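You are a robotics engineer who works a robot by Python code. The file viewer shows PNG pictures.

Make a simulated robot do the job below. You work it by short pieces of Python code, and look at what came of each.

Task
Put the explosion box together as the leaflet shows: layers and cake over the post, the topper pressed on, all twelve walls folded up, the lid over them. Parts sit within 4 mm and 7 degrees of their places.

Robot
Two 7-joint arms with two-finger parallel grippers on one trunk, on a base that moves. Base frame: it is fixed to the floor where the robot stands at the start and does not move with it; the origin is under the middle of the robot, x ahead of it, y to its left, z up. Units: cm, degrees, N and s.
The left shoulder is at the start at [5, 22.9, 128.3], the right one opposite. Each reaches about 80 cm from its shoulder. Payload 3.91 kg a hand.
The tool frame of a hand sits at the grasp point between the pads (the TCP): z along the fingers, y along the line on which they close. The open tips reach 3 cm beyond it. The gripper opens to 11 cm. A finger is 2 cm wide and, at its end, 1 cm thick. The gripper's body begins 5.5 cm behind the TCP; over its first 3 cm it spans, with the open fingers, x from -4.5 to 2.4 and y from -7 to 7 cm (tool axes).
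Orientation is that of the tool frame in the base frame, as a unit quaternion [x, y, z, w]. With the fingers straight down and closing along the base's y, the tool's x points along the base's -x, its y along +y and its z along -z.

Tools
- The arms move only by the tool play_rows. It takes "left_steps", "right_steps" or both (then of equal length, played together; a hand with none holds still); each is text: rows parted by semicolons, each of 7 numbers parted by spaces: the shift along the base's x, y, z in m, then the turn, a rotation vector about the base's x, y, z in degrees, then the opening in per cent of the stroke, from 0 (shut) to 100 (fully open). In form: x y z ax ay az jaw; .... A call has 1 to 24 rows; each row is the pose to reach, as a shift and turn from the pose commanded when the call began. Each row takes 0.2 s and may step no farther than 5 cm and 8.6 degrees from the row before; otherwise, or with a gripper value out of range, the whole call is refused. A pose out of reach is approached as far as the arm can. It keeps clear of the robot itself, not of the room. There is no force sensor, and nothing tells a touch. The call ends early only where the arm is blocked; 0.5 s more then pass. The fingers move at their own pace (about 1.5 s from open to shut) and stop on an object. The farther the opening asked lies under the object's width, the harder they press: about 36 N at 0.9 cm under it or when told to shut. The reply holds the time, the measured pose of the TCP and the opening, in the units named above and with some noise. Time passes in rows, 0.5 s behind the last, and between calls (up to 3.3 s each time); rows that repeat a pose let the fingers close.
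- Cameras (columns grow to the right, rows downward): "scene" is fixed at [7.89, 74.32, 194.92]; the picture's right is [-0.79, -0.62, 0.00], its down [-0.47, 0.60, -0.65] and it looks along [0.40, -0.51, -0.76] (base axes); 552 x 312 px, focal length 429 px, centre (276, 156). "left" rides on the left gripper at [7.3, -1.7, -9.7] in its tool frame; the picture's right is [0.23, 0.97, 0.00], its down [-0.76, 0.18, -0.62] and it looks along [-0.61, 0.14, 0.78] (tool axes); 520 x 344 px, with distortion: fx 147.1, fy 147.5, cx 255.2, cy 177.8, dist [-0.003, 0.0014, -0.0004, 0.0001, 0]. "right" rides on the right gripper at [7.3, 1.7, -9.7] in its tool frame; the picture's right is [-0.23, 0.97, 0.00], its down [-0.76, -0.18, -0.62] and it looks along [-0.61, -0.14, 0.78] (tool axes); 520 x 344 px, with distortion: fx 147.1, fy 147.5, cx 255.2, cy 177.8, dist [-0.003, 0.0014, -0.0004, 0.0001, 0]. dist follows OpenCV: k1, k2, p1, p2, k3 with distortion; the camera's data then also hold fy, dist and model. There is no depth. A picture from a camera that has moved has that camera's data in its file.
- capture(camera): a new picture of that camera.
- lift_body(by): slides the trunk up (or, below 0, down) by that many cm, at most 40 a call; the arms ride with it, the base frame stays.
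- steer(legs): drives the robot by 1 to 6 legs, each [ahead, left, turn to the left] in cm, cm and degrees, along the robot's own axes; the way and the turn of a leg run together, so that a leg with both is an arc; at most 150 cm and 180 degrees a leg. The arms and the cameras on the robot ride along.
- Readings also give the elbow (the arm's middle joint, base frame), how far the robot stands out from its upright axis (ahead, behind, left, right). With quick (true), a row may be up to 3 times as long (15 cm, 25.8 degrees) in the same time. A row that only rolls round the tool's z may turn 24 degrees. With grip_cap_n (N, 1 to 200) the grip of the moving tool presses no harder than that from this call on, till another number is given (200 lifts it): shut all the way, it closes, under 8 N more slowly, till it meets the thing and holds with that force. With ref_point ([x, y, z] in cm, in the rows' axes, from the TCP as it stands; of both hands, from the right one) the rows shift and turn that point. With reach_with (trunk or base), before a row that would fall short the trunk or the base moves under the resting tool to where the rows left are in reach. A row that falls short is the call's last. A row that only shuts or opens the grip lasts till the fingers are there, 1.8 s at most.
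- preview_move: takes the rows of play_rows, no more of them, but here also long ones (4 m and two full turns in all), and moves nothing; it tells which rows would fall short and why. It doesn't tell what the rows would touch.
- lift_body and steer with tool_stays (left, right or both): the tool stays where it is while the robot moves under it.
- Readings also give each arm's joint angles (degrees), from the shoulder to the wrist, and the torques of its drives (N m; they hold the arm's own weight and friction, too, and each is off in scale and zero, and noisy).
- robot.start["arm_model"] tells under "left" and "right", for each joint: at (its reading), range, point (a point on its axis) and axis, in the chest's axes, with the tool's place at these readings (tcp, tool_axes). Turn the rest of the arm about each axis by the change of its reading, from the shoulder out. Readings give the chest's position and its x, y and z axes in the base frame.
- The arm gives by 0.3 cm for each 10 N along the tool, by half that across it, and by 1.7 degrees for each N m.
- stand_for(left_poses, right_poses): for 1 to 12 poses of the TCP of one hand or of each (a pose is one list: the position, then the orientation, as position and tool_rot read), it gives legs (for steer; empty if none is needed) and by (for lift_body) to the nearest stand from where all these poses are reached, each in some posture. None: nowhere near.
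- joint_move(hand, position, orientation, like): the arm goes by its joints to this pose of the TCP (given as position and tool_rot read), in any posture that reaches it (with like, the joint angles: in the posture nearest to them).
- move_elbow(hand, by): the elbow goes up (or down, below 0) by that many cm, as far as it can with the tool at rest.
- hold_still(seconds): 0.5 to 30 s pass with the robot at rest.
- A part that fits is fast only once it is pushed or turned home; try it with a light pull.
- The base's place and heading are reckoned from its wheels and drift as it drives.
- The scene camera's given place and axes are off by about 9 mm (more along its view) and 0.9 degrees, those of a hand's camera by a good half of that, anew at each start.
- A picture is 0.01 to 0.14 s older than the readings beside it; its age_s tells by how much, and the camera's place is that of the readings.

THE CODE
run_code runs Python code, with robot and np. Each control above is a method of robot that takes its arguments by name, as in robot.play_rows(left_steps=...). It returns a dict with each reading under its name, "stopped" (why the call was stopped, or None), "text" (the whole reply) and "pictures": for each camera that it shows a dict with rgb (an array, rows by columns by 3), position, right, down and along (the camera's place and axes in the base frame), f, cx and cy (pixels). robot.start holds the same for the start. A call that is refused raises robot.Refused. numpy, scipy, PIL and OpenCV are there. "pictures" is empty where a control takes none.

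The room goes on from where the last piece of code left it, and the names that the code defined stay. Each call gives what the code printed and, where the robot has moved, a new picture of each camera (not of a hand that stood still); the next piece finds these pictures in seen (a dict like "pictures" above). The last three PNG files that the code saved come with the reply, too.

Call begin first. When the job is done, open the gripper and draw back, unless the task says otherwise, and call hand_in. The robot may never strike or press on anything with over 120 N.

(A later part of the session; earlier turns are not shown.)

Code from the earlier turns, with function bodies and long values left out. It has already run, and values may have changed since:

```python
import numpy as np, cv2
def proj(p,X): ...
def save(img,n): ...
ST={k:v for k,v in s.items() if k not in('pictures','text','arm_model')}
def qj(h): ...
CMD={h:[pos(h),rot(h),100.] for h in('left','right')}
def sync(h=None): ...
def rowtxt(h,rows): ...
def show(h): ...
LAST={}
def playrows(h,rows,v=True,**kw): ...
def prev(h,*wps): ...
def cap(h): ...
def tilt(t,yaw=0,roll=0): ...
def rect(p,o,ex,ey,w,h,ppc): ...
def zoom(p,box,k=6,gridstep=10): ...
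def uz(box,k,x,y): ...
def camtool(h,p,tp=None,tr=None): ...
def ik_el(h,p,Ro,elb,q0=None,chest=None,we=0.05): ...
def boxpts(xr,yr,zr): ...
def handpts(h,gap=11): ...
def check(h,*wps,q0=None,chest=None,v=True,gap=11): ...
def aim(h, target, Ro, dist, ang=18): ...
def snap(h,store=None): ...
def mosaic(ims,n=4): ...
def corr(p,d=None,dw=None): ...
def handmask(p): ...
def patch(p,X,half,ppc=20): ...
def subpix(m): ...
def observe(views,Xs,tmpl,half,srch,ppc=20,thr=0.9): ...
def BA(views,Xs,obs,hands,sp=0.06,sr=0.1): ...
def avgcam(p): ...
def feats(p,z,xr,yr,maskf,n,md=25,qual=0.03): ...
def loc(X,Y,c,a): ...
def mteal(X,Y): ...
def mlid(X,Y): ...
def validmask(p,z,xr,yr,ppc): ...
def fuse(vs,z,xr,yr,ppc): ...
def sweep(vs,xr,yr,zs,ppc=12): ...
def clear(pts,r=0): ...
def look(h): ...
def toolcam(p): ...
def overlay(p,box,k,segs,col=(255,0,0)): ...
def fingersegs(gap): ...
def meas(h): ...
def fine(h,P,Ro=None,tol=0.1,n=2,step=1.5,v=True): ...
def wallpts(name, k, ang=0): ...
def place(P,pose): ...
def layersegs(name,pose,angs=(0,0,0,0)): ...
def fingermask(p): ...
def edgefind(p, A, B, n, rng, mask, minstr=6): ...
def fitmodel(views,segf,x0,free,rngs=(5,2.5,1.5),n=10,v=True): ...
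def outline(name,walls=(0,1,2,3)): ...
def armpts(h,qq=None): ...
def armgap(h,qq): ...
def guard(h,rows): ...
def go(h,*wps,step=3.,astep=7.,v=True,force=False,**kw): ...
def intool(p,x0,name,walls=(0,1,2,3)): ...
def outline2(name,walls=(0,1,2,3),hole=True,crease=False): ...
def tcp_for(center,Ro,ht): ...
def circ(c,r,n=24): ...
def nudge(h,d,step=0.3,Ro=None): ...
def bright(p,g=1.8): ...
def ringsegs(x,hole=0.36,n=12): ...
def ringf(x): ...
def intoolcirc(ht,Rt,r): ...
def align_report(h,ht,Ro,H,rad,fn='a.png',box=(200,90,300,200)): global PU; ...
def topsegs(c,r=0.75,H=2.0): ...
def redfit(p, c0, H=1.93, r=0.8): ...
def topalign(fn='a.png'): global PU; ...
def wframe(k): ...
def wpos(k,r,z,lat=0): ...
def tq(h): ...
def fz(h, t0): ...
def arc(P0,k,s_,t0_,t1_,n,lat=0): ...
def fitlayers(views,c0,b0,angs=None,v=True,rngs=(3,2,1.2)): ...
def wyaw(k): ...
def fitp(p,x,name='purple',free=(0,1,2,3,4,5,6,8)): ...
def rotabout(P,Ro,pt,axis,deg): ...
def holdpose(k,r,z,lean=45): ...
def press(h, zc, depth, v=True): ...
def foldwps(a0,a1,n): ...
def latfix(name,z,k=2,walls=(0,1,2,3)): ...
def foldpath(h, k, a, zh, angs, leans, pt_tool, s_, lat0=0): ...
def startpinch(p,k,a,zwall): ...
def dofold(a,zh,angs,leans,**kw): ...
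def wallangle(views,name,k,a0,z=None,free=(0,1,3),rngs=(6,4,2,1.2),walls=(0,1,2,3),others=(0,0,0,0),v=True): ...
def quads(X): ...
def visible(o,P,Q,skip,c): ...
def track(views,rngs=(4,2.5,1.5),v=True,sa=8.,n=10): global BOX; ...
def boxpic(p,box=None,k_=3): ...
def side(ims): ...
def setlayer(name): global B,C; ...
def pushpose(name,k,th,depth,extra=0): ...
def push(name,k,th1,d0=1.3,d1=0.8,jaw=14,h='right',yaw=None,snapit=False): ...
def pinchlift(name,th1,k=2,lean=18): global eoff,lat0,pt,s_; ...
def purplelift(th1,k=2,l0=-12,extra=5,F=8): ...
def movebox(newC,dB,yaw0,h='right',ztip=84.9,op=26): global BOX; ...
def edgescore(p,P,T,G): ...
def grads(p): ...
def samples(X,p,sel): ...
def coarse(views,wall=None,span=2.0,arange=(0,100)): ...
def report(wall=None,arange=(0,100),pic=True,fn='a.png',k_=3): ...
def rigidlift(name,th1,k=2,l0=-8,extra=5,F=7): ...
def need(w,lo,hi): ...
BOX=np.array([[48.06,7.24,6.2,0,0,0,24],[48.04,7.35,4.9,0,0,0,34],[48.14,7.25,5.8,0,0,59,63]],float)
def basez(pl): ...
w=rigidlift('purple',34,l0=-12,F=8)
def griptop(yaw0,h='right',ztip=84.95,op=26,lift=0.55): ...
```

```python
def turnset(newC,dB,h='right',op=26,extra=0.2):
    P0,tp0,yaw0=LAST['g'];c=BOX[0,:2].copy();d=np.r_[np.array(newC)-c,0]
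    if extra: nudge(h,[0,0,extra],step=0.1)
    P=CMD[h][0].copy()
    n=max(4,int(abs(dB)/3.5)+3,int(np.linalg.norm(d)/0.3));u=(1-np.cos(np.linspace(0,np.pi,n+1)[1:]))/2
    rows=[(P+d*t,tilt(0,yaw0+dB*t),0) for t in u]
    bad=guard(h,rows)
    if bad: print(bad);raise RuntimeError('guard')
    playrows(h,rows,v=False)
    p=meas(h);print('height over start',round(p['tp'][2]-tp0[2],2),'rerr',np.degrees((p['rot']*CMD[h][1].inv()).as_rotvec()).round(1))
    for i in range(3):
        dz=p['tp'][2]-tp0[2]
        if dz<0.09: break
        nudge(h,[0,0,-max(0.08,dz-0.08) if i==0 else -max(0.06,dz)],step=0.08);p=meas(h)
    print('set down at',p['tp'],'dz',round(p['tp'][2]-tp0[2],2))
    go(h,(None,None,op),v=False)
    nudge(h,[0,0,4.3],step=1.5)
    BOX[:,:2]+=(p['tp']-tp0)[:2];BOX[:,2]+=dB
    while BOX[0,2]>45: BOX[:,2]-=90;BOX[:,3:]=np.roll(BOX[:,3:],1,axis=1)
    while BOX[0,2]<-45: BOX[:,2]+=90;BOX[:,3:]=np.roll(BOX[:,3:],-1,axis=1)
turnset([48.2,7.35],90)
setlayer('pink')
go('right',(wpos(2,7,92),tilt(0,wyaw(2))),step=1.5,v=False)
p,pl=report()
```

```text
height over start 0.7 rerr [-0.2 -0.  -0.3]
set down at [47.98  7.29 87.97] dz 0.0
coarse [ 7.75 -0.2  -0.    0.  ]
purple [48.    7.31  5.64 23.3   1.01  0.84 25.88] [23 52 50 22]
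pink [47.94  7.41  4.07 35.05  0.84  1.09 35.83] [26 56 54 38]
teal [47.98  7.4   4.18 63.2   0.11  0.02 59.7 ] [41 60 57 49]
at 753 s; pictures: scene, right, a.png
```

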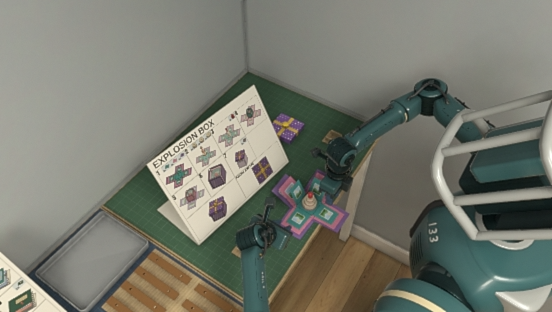

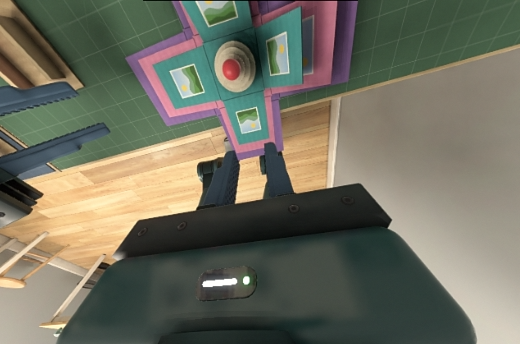

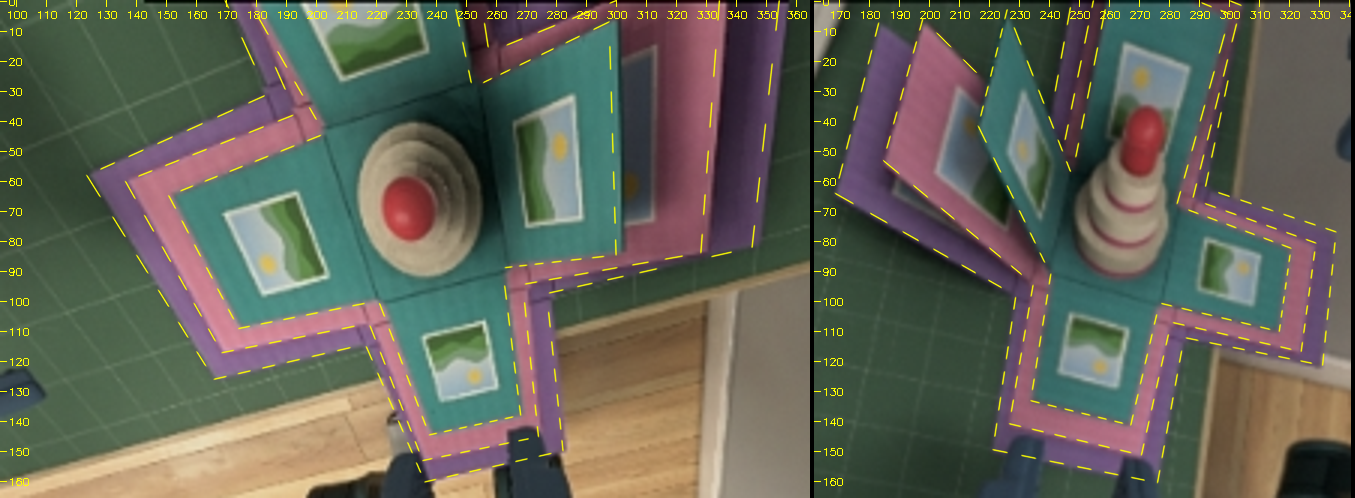

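```python
w=rigidlift('teal',33)
p,pl=report(w,(0,45))
```

```text
teal wall offset [ 0.15 -0.07] hand lateral -0.08 gap 5.76
pinch gap 4.99 expected 5.07 dz 0.12
end gap 4.99 lean 27
coarse [ 7.67  0.2  -0.    2.  ] angles [[7.3, 18.0], [7.3, 16.0], [7.2, 14.0]]
purple [48.13  7.38  6.76 23.4   1.26  0.61 25.2 ] [23 52 47 22]
pink [48.05  7.45  5.17 35.11  1.09  1.02 35.  ] [27 55 45 34]
teal [48.24  7.4   4.35 63.53  0.35 21.77 59.55] [38 60 58 47]
at 765 s; pictures: scene, right, a.png
```

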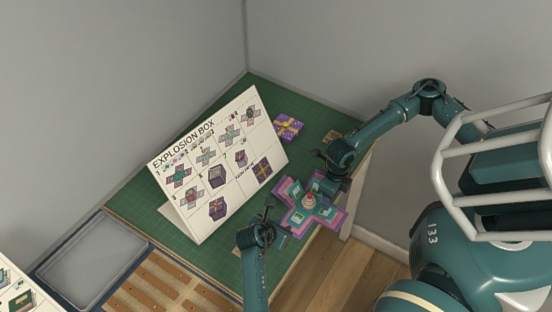

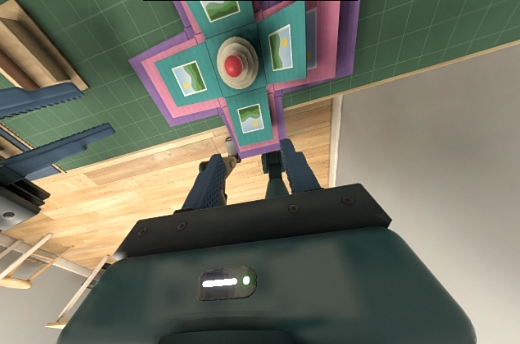

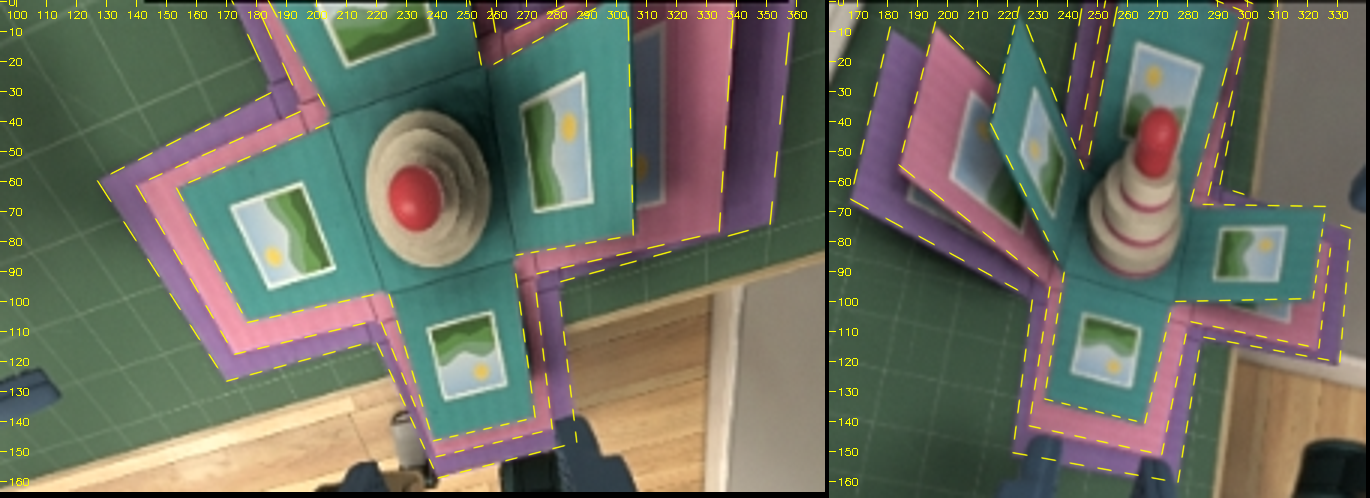

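```python
need((2,2),15,30)
push('teal',2,70,d0=1.7,d1=0.7)
p,pl=report((2,2),(15,80),pic=False)
need((2,2),52,68)
w=rigidlift('pink',33)
p,pl=report(w,(0,45))
```

```text
end radial err -0.02
coarse [ 7.9  0.2 -0.   0. ] angles [[7.1, 61.0], [7.0, 59.0], [7.0, 63.0]]
purple [48.33  7.45  6.84 23.31  1.32  0.58 24.98] [22 51 40 23]
pink [48.25  7.53  5.23 35.07  1.08  0.8  35.3 ] [25 55 39 32]
teal [48.45  7.48  4.16 63.49  0.3  61.18 59.34] [37 60 59 44]
pink wall offset [ 0.08 -0.  ] hand lateral -0.14 gap 7.27
pinch gap 6.64 expected 6.6 dz 0.04
end gap 6.64 lean 27
coarse [ 7.9  0.2 -0.   0. ] angles [[7.0, 20.0], [6.9, 22.0], [6.9, 24.0]]
purple [48.56  7.48  6.91 23.47  0.94  0.18 25.37] [23 52 23 19]
pink [48.49  7.59  4.84 34.98  0.79 23.31 36.13] [26 55 39 40]
teal [48.65  7.52  3.71 63.21  0.16 60.76 59.94] [39 60 56 49]
at 788 s; pictures: scene, right, a.png
```

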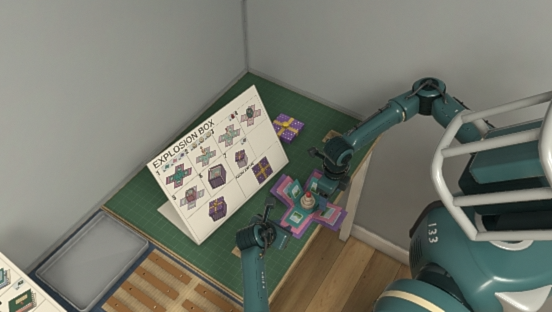

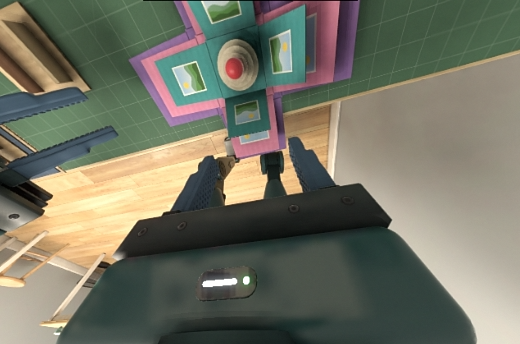

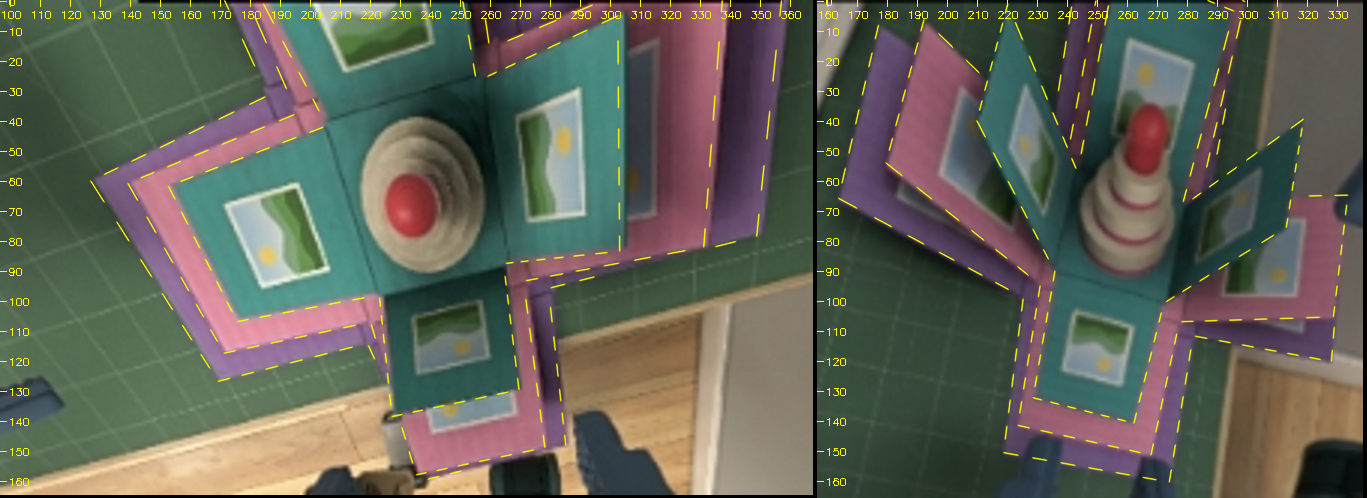

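```python
need((1,2),15,30)
push('pink',2,47,d0=1.7,d1=1.0)
p,pl=report((1,2),(15,55),pic=False)
need((1,2),30,45)
w=rigidlift('purple',34,l0=-12,F=8)
p,pl=report(w,(0,33))
```

```text
end radial err 0.02
coarse [ 7.87 -0.   -0.    0.  ] angles [[6.5, 39.0], [6.5, 41.0], [6.2, 37.0]]
purple [48.63  7.47  7.01 23.98  0.51  0.55 25.36] [21 44 35 21]
pink [48.62  7.55  5.03 35.36  0.55 38.45 36.6 ] [23 47 46 27]
teal [48.77  7.48  3.9  63.74 -0.08 60.22 59.8 ] [29 53 58 31]
purple wall offset [ 0.04 -0.01] hand lateral -0.06 gap 9.12
pinch gap 8.2 expected 8.2 dz -0.06
end gap 8.21 lean 27
coarse [ 7.75  0.4  -0.    0.  ] angles [[6.4, 20.0], [6.4, 22.0], [6.3, 18.0]]
purple [48.97  7.62  6.86 23.56  1.   23.17 25.09] [22 51 39 24]
pink [48.95  7.71  4.76 35.36  0.79 37.82 36.25] [26 55 43 40]
teal [49.06  7.64  3.5  63.39  0.18 60.54 59.78] [38 60 56 49]
at 809 s; pictures: scene, right, a.png
```

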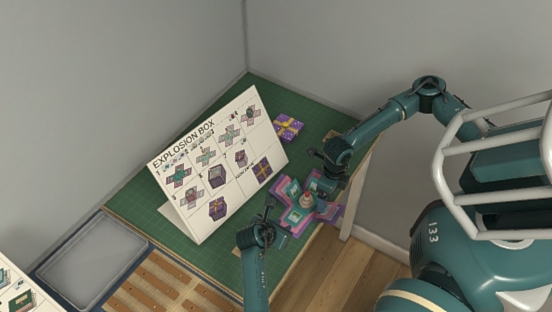

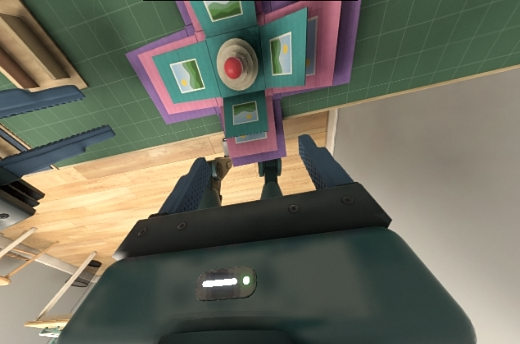

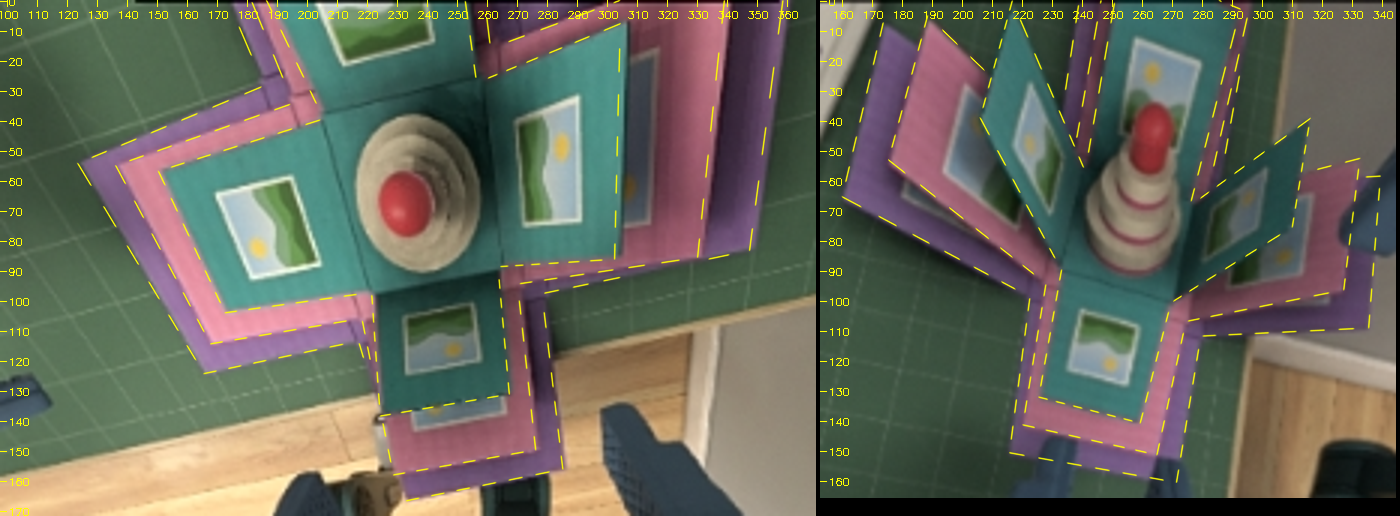

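```python
griptop(96)
```

```text
right at [49.    7.58 87.98] err [ 0.03 -0.04  0.03] rerr [-0.34  0.31 -0.09] gap 2.82 elb [32.98, -16.36, 113.91]
topper gap 1.55 [49.    7.61 87.97]
lifted [0.02 0.09 0.48]
at 817 s; pictures: scene, right, a.png
```

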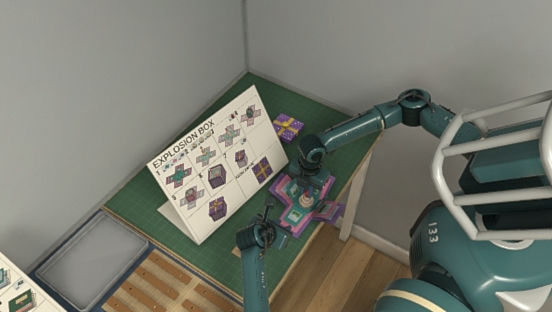

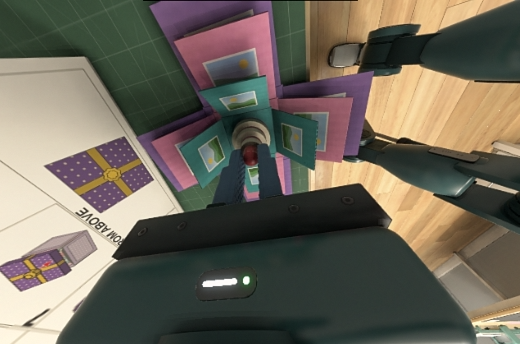

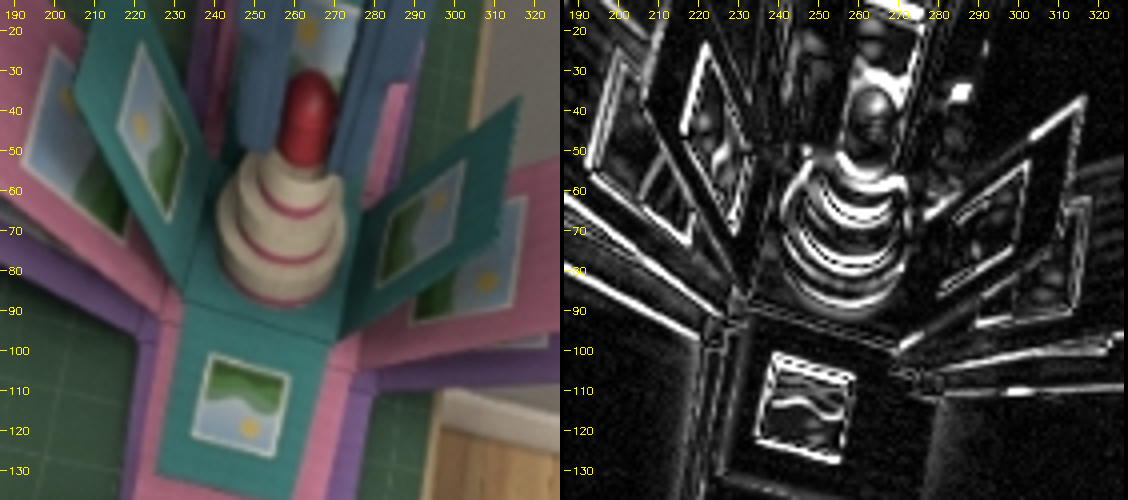

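```python
turnset([48.15,7.35],90)
setlayer('pink')
go('right',(wpos(2,7,92),tilt(0,wyaw(2))),step=1.5,v=False)
p,pl=report()
```

```text
height over start 0.67 rerr [-0. -0. -0.]
set down at [48.25  7.41 88.05] dz 0.08
coarse [ 7.57 -0.   -0.    0.  ]
purple [48.35  7.4   6.85 21.57 24.14  0.61 25.36] [23 52 50 17]
pink [48.25  7.38  4.79 36.56 35.21  0.92 37.33] [26 57 54 38]
teal [48.33  7.49  3.57 59.61 63.02 -0.15 61.25] [39 58 57 50]
at 830 s; pictures: scene, right, a.png
```

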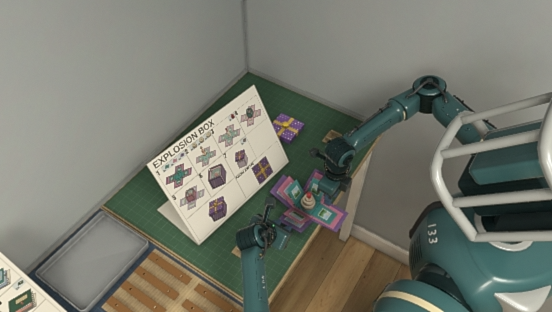

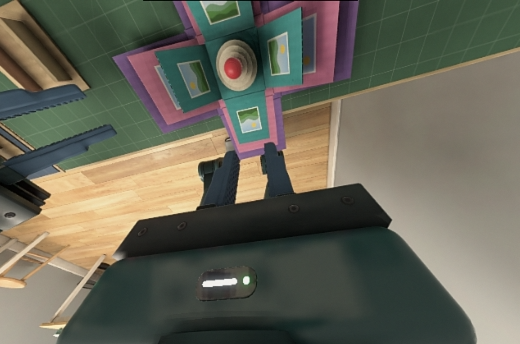

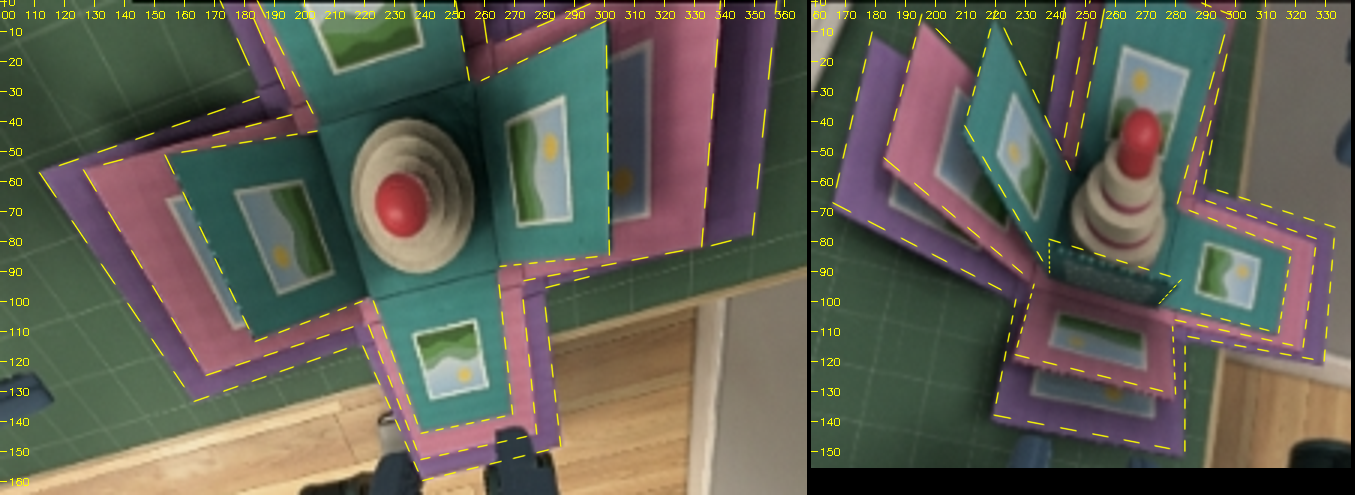

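```python
w=rigidlift('teal',33)
p,pl=report(w,(0,45))
```

```text
teal wall offset [-0.11  0.07] hand lateral 0.07 gap 5.78
pinch gap 5.01 expected 5.07 dz 0.18
end gap 5.01 lean 27
coarse [ 7.43  0.2  -0.    0.  ] angles [[7.2, 20.0], [7.2, 22.0], [7.1, 24.0]]
purple [48.44  7.34  6.1  21.7  24.16  0.51 26.07] [23 50 46 17]
pink [48.36  7.28  3.91 36.71 35.2   1.05 37.88] [26 53 39 37]
teal [48.56  7.43  1.6  60.11 63.24 26.22 61.14] [39 54 59 50]
at 841 s; pictures: scene, right, a.png
```

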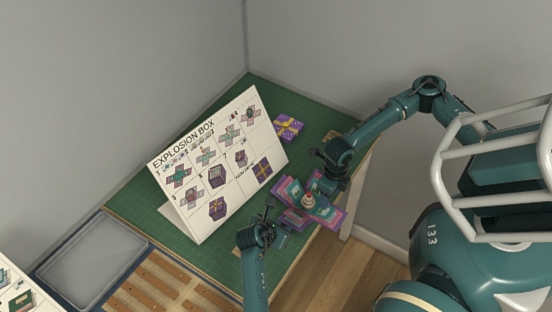

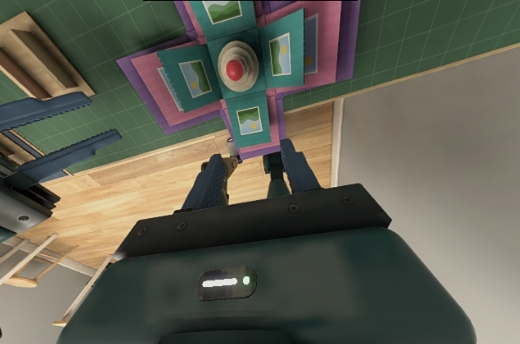

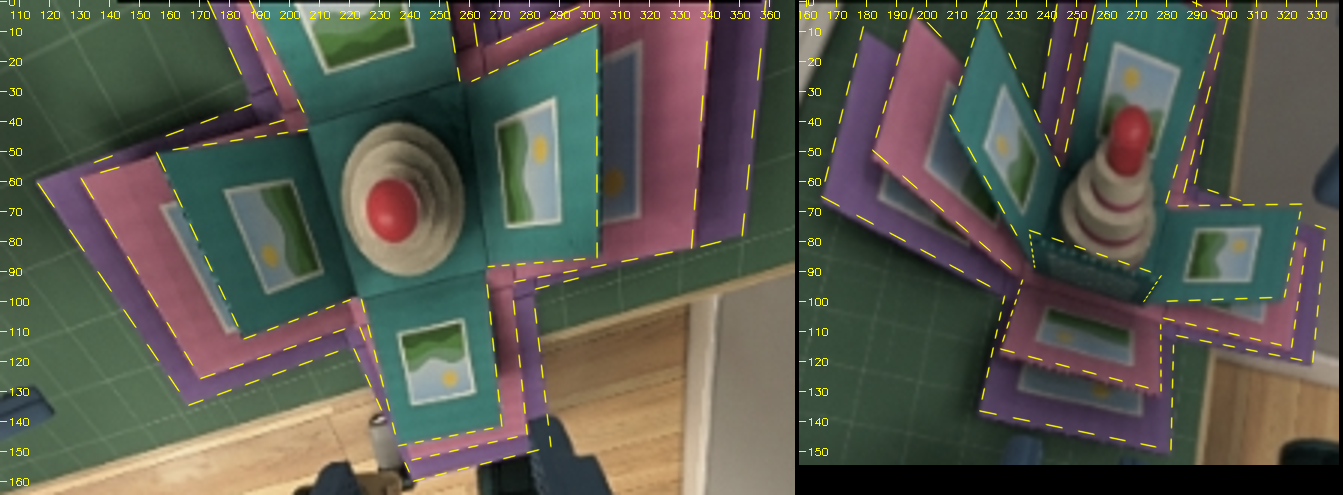

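```python
need((2,2),15,30)
push('teal',2,70,d0=1.7,d1=0.7)
p,pl=report((2,2),(15,80),pic=False)
need((2,2),52,68)
w=rigidlift('pink',33)
p,pl=report(w,(0,45))
```

```text
end radial err -0.08
coarse [ 7.76  0.2  -0.    0.  ] angles [[7.1, 61.0], [7.0, 63.0], [6.4, 65.0]]
purple [48.6   7.4   6.07 21.62 24.13  0.69 26.16] [23 48 38 20]
pink [48.52  7.35  3.9  36.75 35.22  1.01 37.7 ] [25 53 39 34]
teal [48.73  7.49  1.48 60.11 63.08 62.61 61.24] [37 47 58 47]
pink wall offset [-0.    0.04] hand lateral 0.01 gap 7.23
pinch gap 6.58 expected 6.6 dz 0.11
end gap 6.58 lean 27
coarse [ 7.57  0.2  -0.    0.  ] angles [[7.0, 24.0], [6.8, 20.0], [6.8, 22.0]]
purple [48.87  7.43  6.08 21.94 24.09 -0.01 25.93] [23 56 28 26]
pink [48.85  7.35  4.42 37.21 35.26 22.54 37.51] [26 54 37 32]
teal [48.99  7.48  1.98 60.1  63.17 62.01 61.36] [39 50 58 49]
at 862 s; pictures: scene, right, a.png
```

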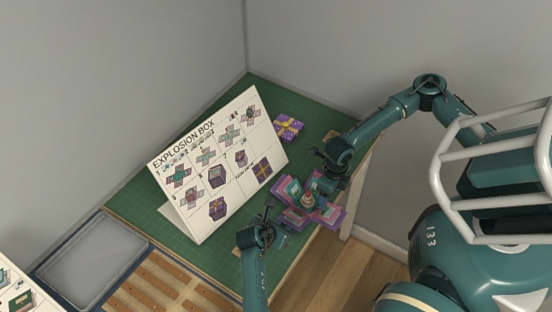

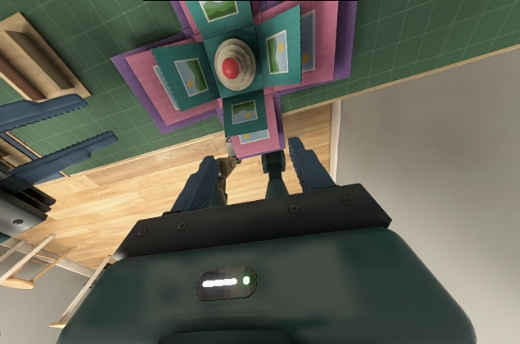

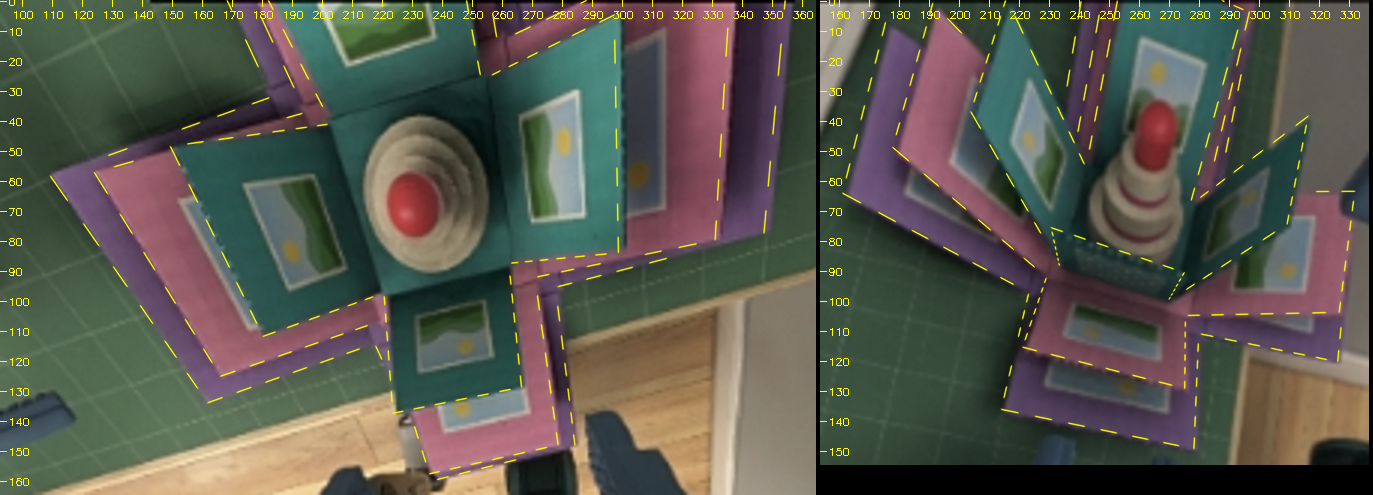

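```python
need((1,2),15,30)
push('pink',2,47,d0=1.7,d1=1.0)
p,pl=report((1,2),(15,55),pic=False)
need((1,2),30,45)
w=rigidlift('purple',34,l0=-12,F=8)
p,pl=report(w,(0,33))
```

```text
end radial err 0.09
coarse [ 7.76  0.2  -0.    0.  ] angles [[6.6, 37.0], [6.5, 39.0], [6.3, 35.0]]
purple [49.01  7.39  6.02 21.93 24.05  0.23 26.33] [21 43 37 25]
pink [49.02  7.3   4.49 37.14 35.23 38.16 37.88] [23 50 48 28]
teal [49.17  7.44  2.18 60.51 62.95 61.54 61.35] [29 36 59 30]
purple wall offset [ 0.1  -0.04] hand lateral -0.14 gap 9.15
pinch gap 8.22 expected 8.2 dz 0.0
end gap 8.23 lean 27
coarse [ 7.73 -0.   -0.    0.  ] angles [[6.5, 24.0], [6.4, 22.0], [6.4, 20.0]]
purple [48.96  7.43  5.84 21.51 24.07 23.65 26.05] [23 52 38 31]
pink [48.96  7.35  4.26 36.91 35.18 37.87 37.44] [27 54 41 36]
teal [49.09  7.49  1.97 60.32 62.99 61.98 61.2 ] [40 49 58 47]
at 883 s; pictures: scene, right, a.png
```

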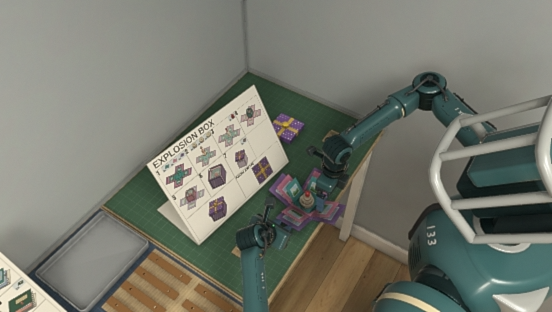

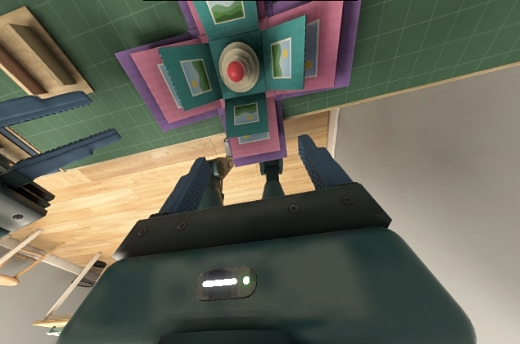

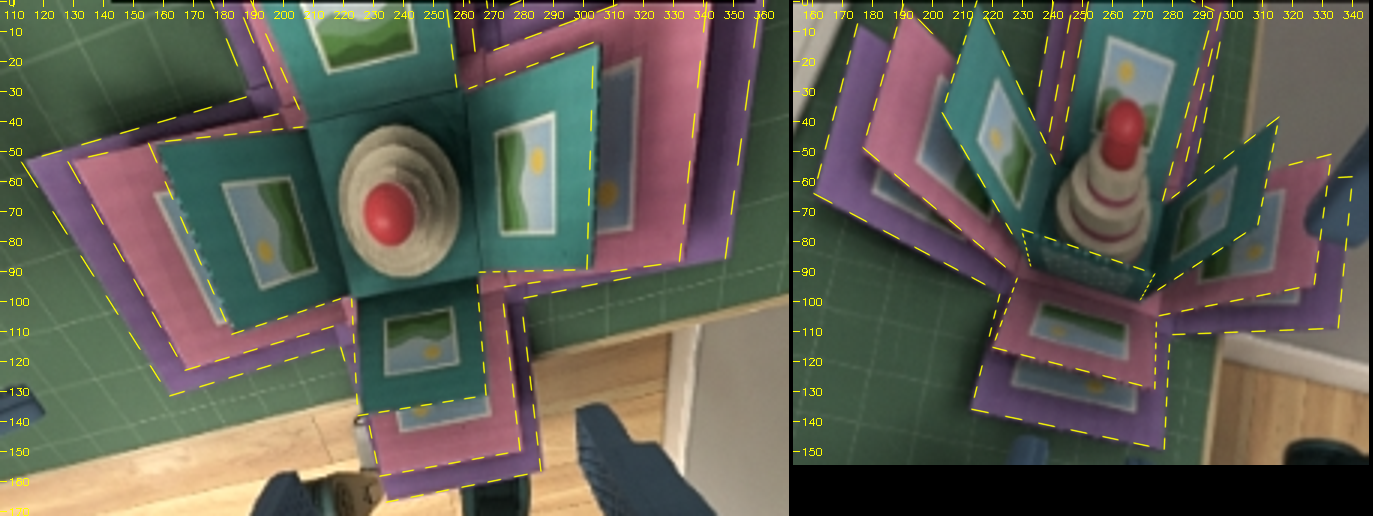

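```python
def twist(name,k,dB,r,ztip,hw,cl=0.6):
    i=setlayer(name);er,et=wframe(k);Ro=tilt(0,wyaw(k));op=(2*hw+2*cl)/0.11
    P=wpos(k,r,ztip+3)
    go('right',(np.r_[P[:2],92],Ro,op),astep=8,v=False,grip_cap_n=20)
    if abs(ST['right_finger_gap']-op*0.11)>0.2: go('right',(None,None,op),v=False)
    p=fine('right',P,Ro,step=0.8,n=1,tol=0.12,v=False)
    lat=(p['tp']-P)@et;g=p['gap']/2-hw;s=np.sign(dB)
    want=s*g+r*np.radians(dB)
    nudge('right',et*(want-lat),step=0.12)
    p=meas('right');print('lateral',round((p['tp']-P)@et,2),'wanted',round(want,2),'gap',p['gap'])
    nudge('right',-s*et*0.45,step=0.2)
    go('right',(np.r_[CMD['right'][0][:2],92],None),step=1.5,v=False)
    BOX[i,2]+=dB*0.8
twist('teal',2,3.5,5.7,85.0,2.53)
go('right',(wpos(2,5,92),tilt(0,wyaw(2))),step=1.5,v=False)
p,pl=report()
```

```text
lateral 0.89 wanted 0.95 gap 6.25
coarse [ 7.48 -0.   -0.2   0.  ]
purple [48.99  7.33  5.85 21.44 24.05 23.4  25.8 ] [29 53 35 34]
pink [48.98  7.24  4.31 36.89 35.18 37.75 38.17] [29 57 35 40]
teal [49.04  7.31  3.9  59.71 63.41 63.22 61.01] [51 52 47 48]
at 891 s; pictures: scene, right, a.png
```

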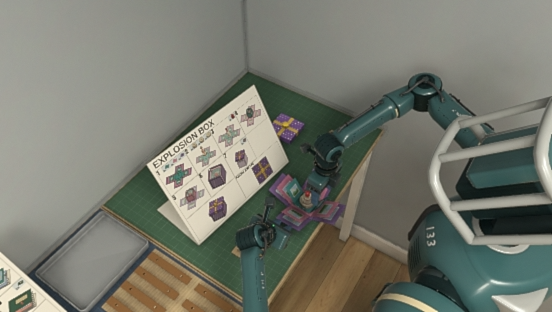

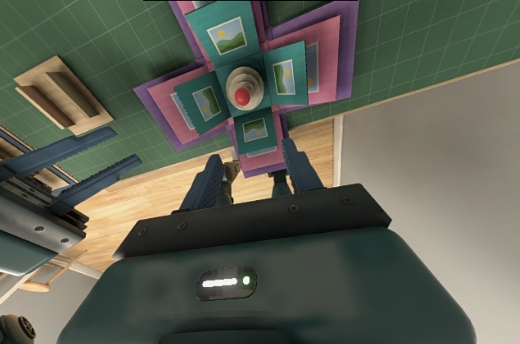

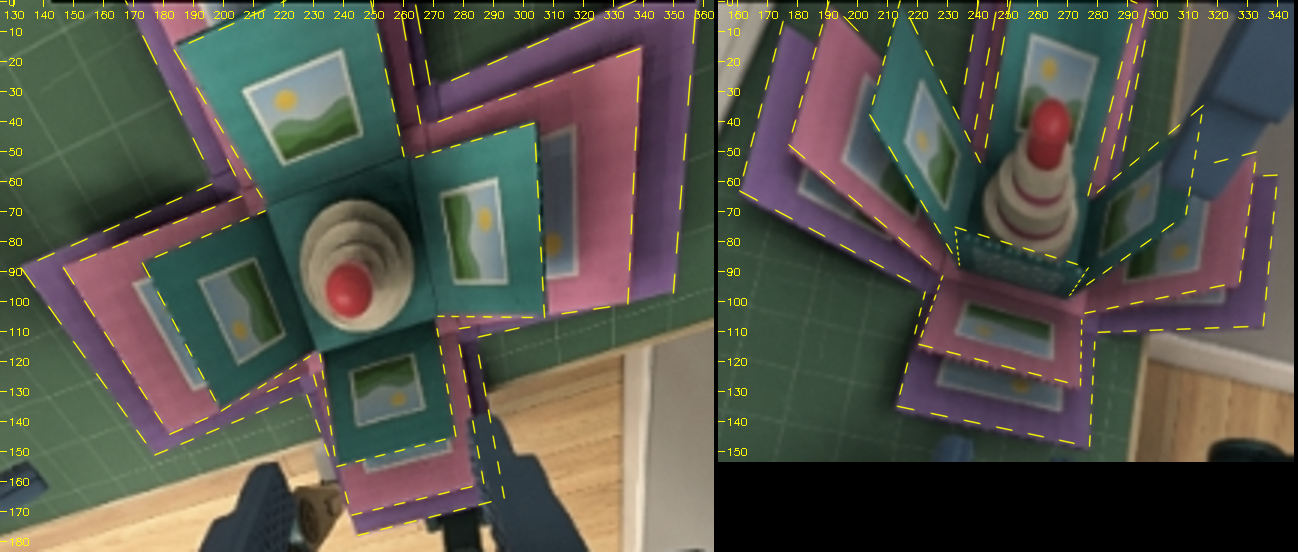

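```python
twist('pink',2,2.2,8.9,83.6,3.29,cl=0.7)
go('right',(wpos(2,5,92),tilt(0,wyaw(2))),step=1.5,v=False)
p,pl=report()
```

```text
lateral 1.1 wanted 1.02 gap 7.95
coarse [ 7.26 -0.   -0.    0.  ]
purple [48.96  7.42  5.83 21.49 24.1  23.72 25.47] [26 46 49 46]
pink [48.96  7.31  7.32 37.02 35.3  37.75 37.71] [30 56 40 43]
teal [49.01  7.37  6.95 59.74 63.45 63.06 60.9 ] [53 56 49 48]
at 899 s; pictures: scene, right, a.png
```

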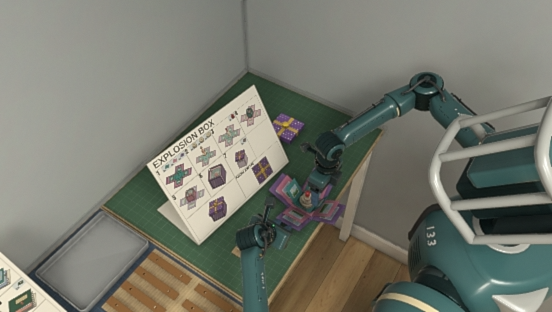

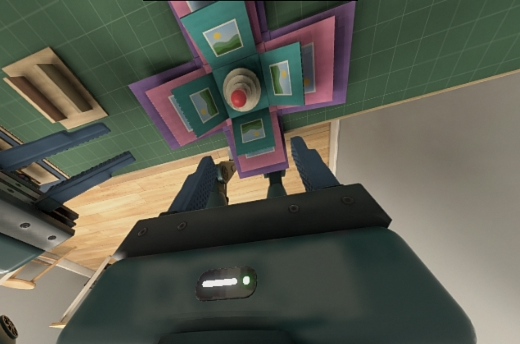

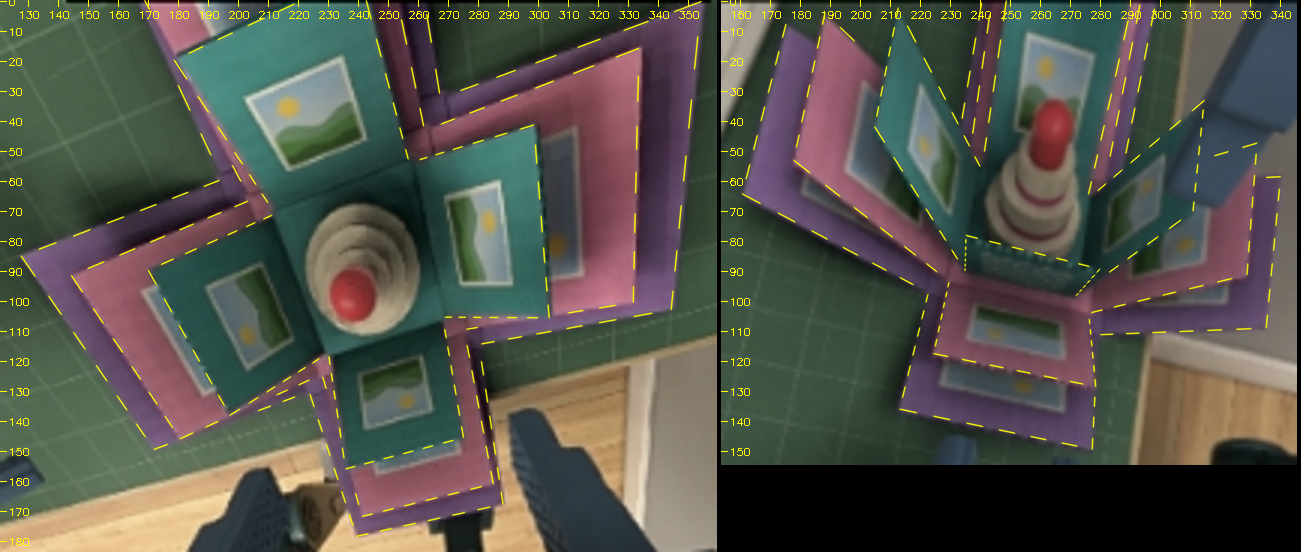

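```python
griptop(96,lift=0.45)
```

```text
right at [48.97  7.4  87.97] err [ 0.01 -0.02  0.02] rerr [0.08 0.09 0.16] gap 2.86 elb [33.59, -16.77, 115.3]
topper gap 1.58 [49.04  7.41 88.05]
lifted [-0.04 -0.03  0.35]
at 907 s; pictures: scene, right, a.png
```

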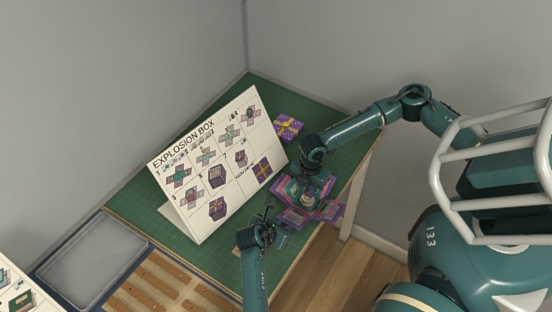

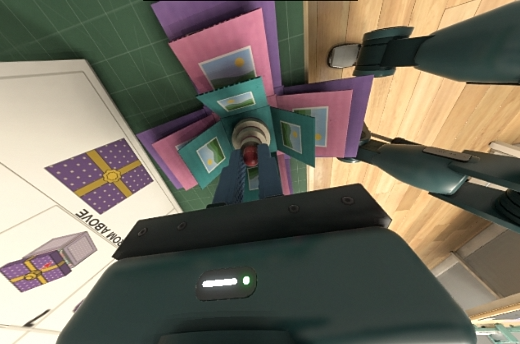

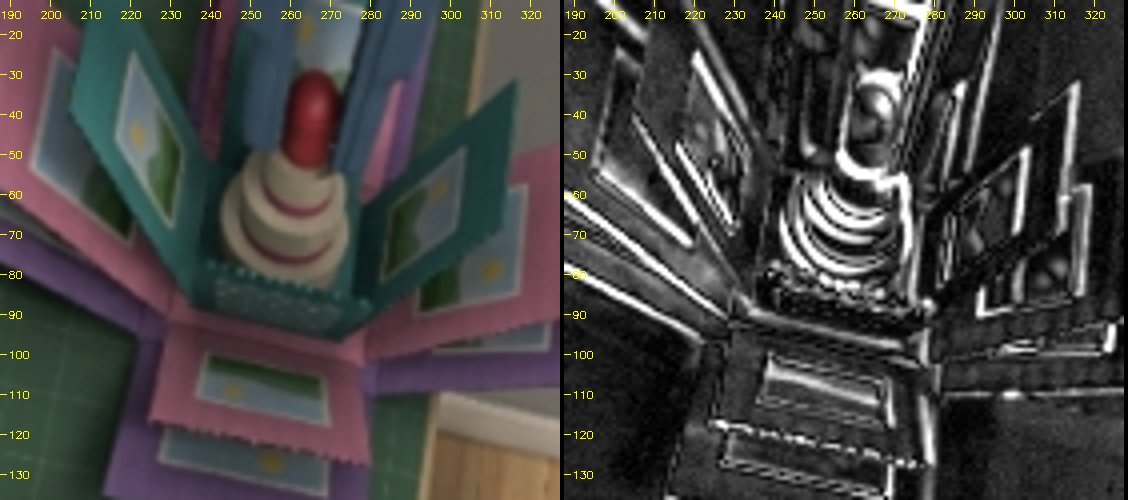

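```python
turnset([49.1,7.4],0,extra=0)
setlayer('teal')
go('right',(wpos(2,5,92),tilt(0,wyaw(2))),step=1.5,v=False)
p,pl=report()
print(CMD['left'],ST['right_joint angles'],ST["right joints allow a turn about the tool's z of"])
```

```text
height over start 0.4 rerr [0.1 0.1 0.2]
set down at [49.06  7.35 87.91] dz -0.14
coarse [ 7.82  0.2  -0.    0.  ]
purple [49.16  7.32  5.86 21.37 24.04 23.32 25.8 ] [28 48 32 46]
pink [49.16  7.2   7.29 36.98 35.29 37.45 37.62] [30 57 35 43]
teal [49.22  7.27  6.9  59.76 63.3  63.07 60.95] [47 57 47 48]
[array([46.88, 23.67, 88.82]), Rotation.from_matrix(array([[ 0.07, -0.99,  0.07],
                            [-0.7 , -0.1 , -0.7 ],
                            [ 0.71,  0.  , -0.71]])), 22] [90.9, 30.2, -104.1, 99.6, 88.4, -76.4, -117.1] [290.0, -50.0]
at 915 s; pictures: scene, right, a.png
```

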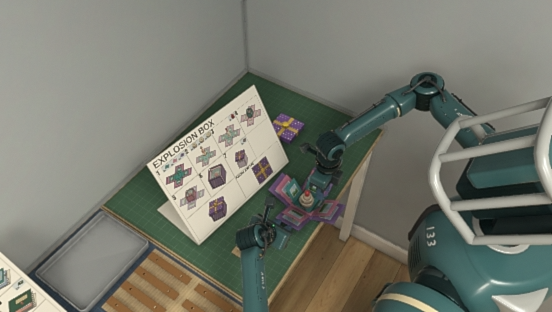

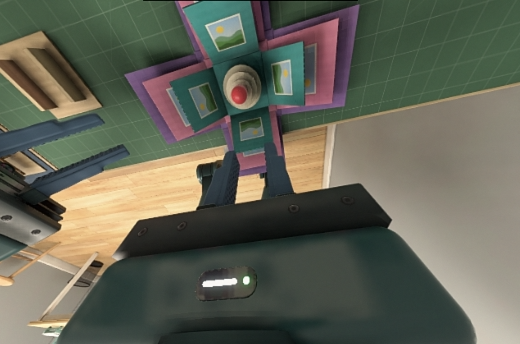

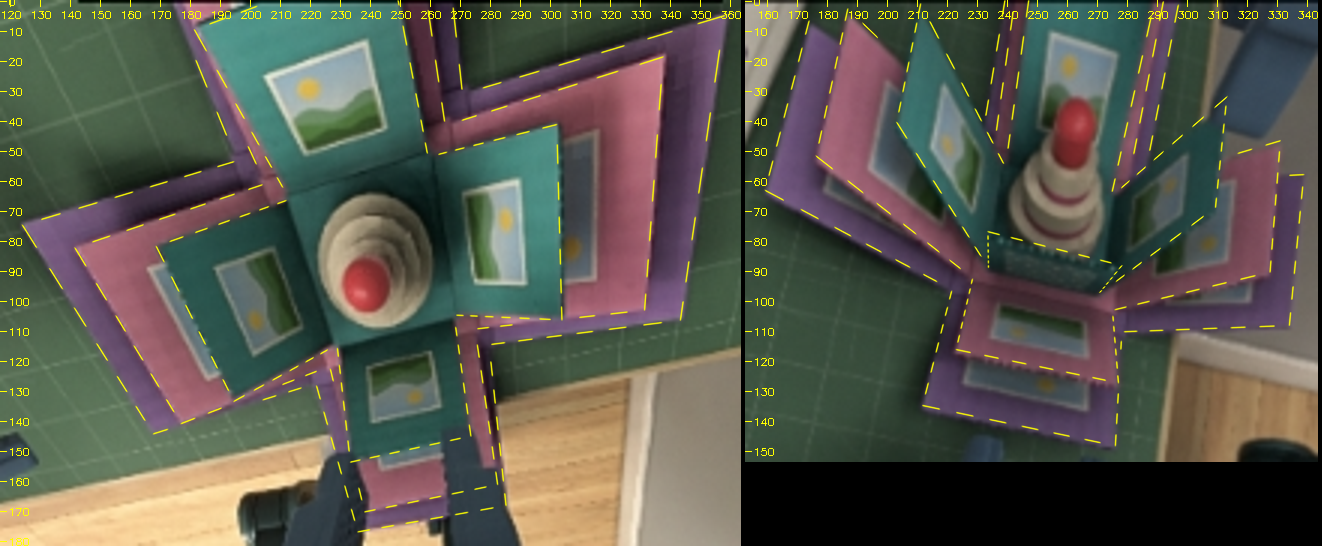

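```python
push('teal',2,99,d0=1.2,d1=0.8,jaw=14,snapit=True)
go('right',(wpos(2,5,92.5),None),step=1.5,v=False)
p,pl=report((2,2),(60,104))
pe,pm=LAST['mid']
save(side([zoom(pe,(190,70,320,190),4),zoom(pm,(200,0,340,120),4)]),'b.png')
```

```text
end radial err 0.15
coarse [ 7.91 -0.   -0.    0.  ] angles [[7.1, 92.0], [6.9, 90.0], [6.8, 98.0]]
purple [49.15  7.32  5.81 21.   23.88 23.21 25.79] [27 49 35 43]
pink [49.15  7.21  7.24 36.74 35.23 37.32 37.75] [30 57 43 37]
teal [49.22  7.29  6.78 59.82 63.56 91.62 60.91] [51 56 54 48]
at 922 s; pictures: scene, right, a.png, b.png
```

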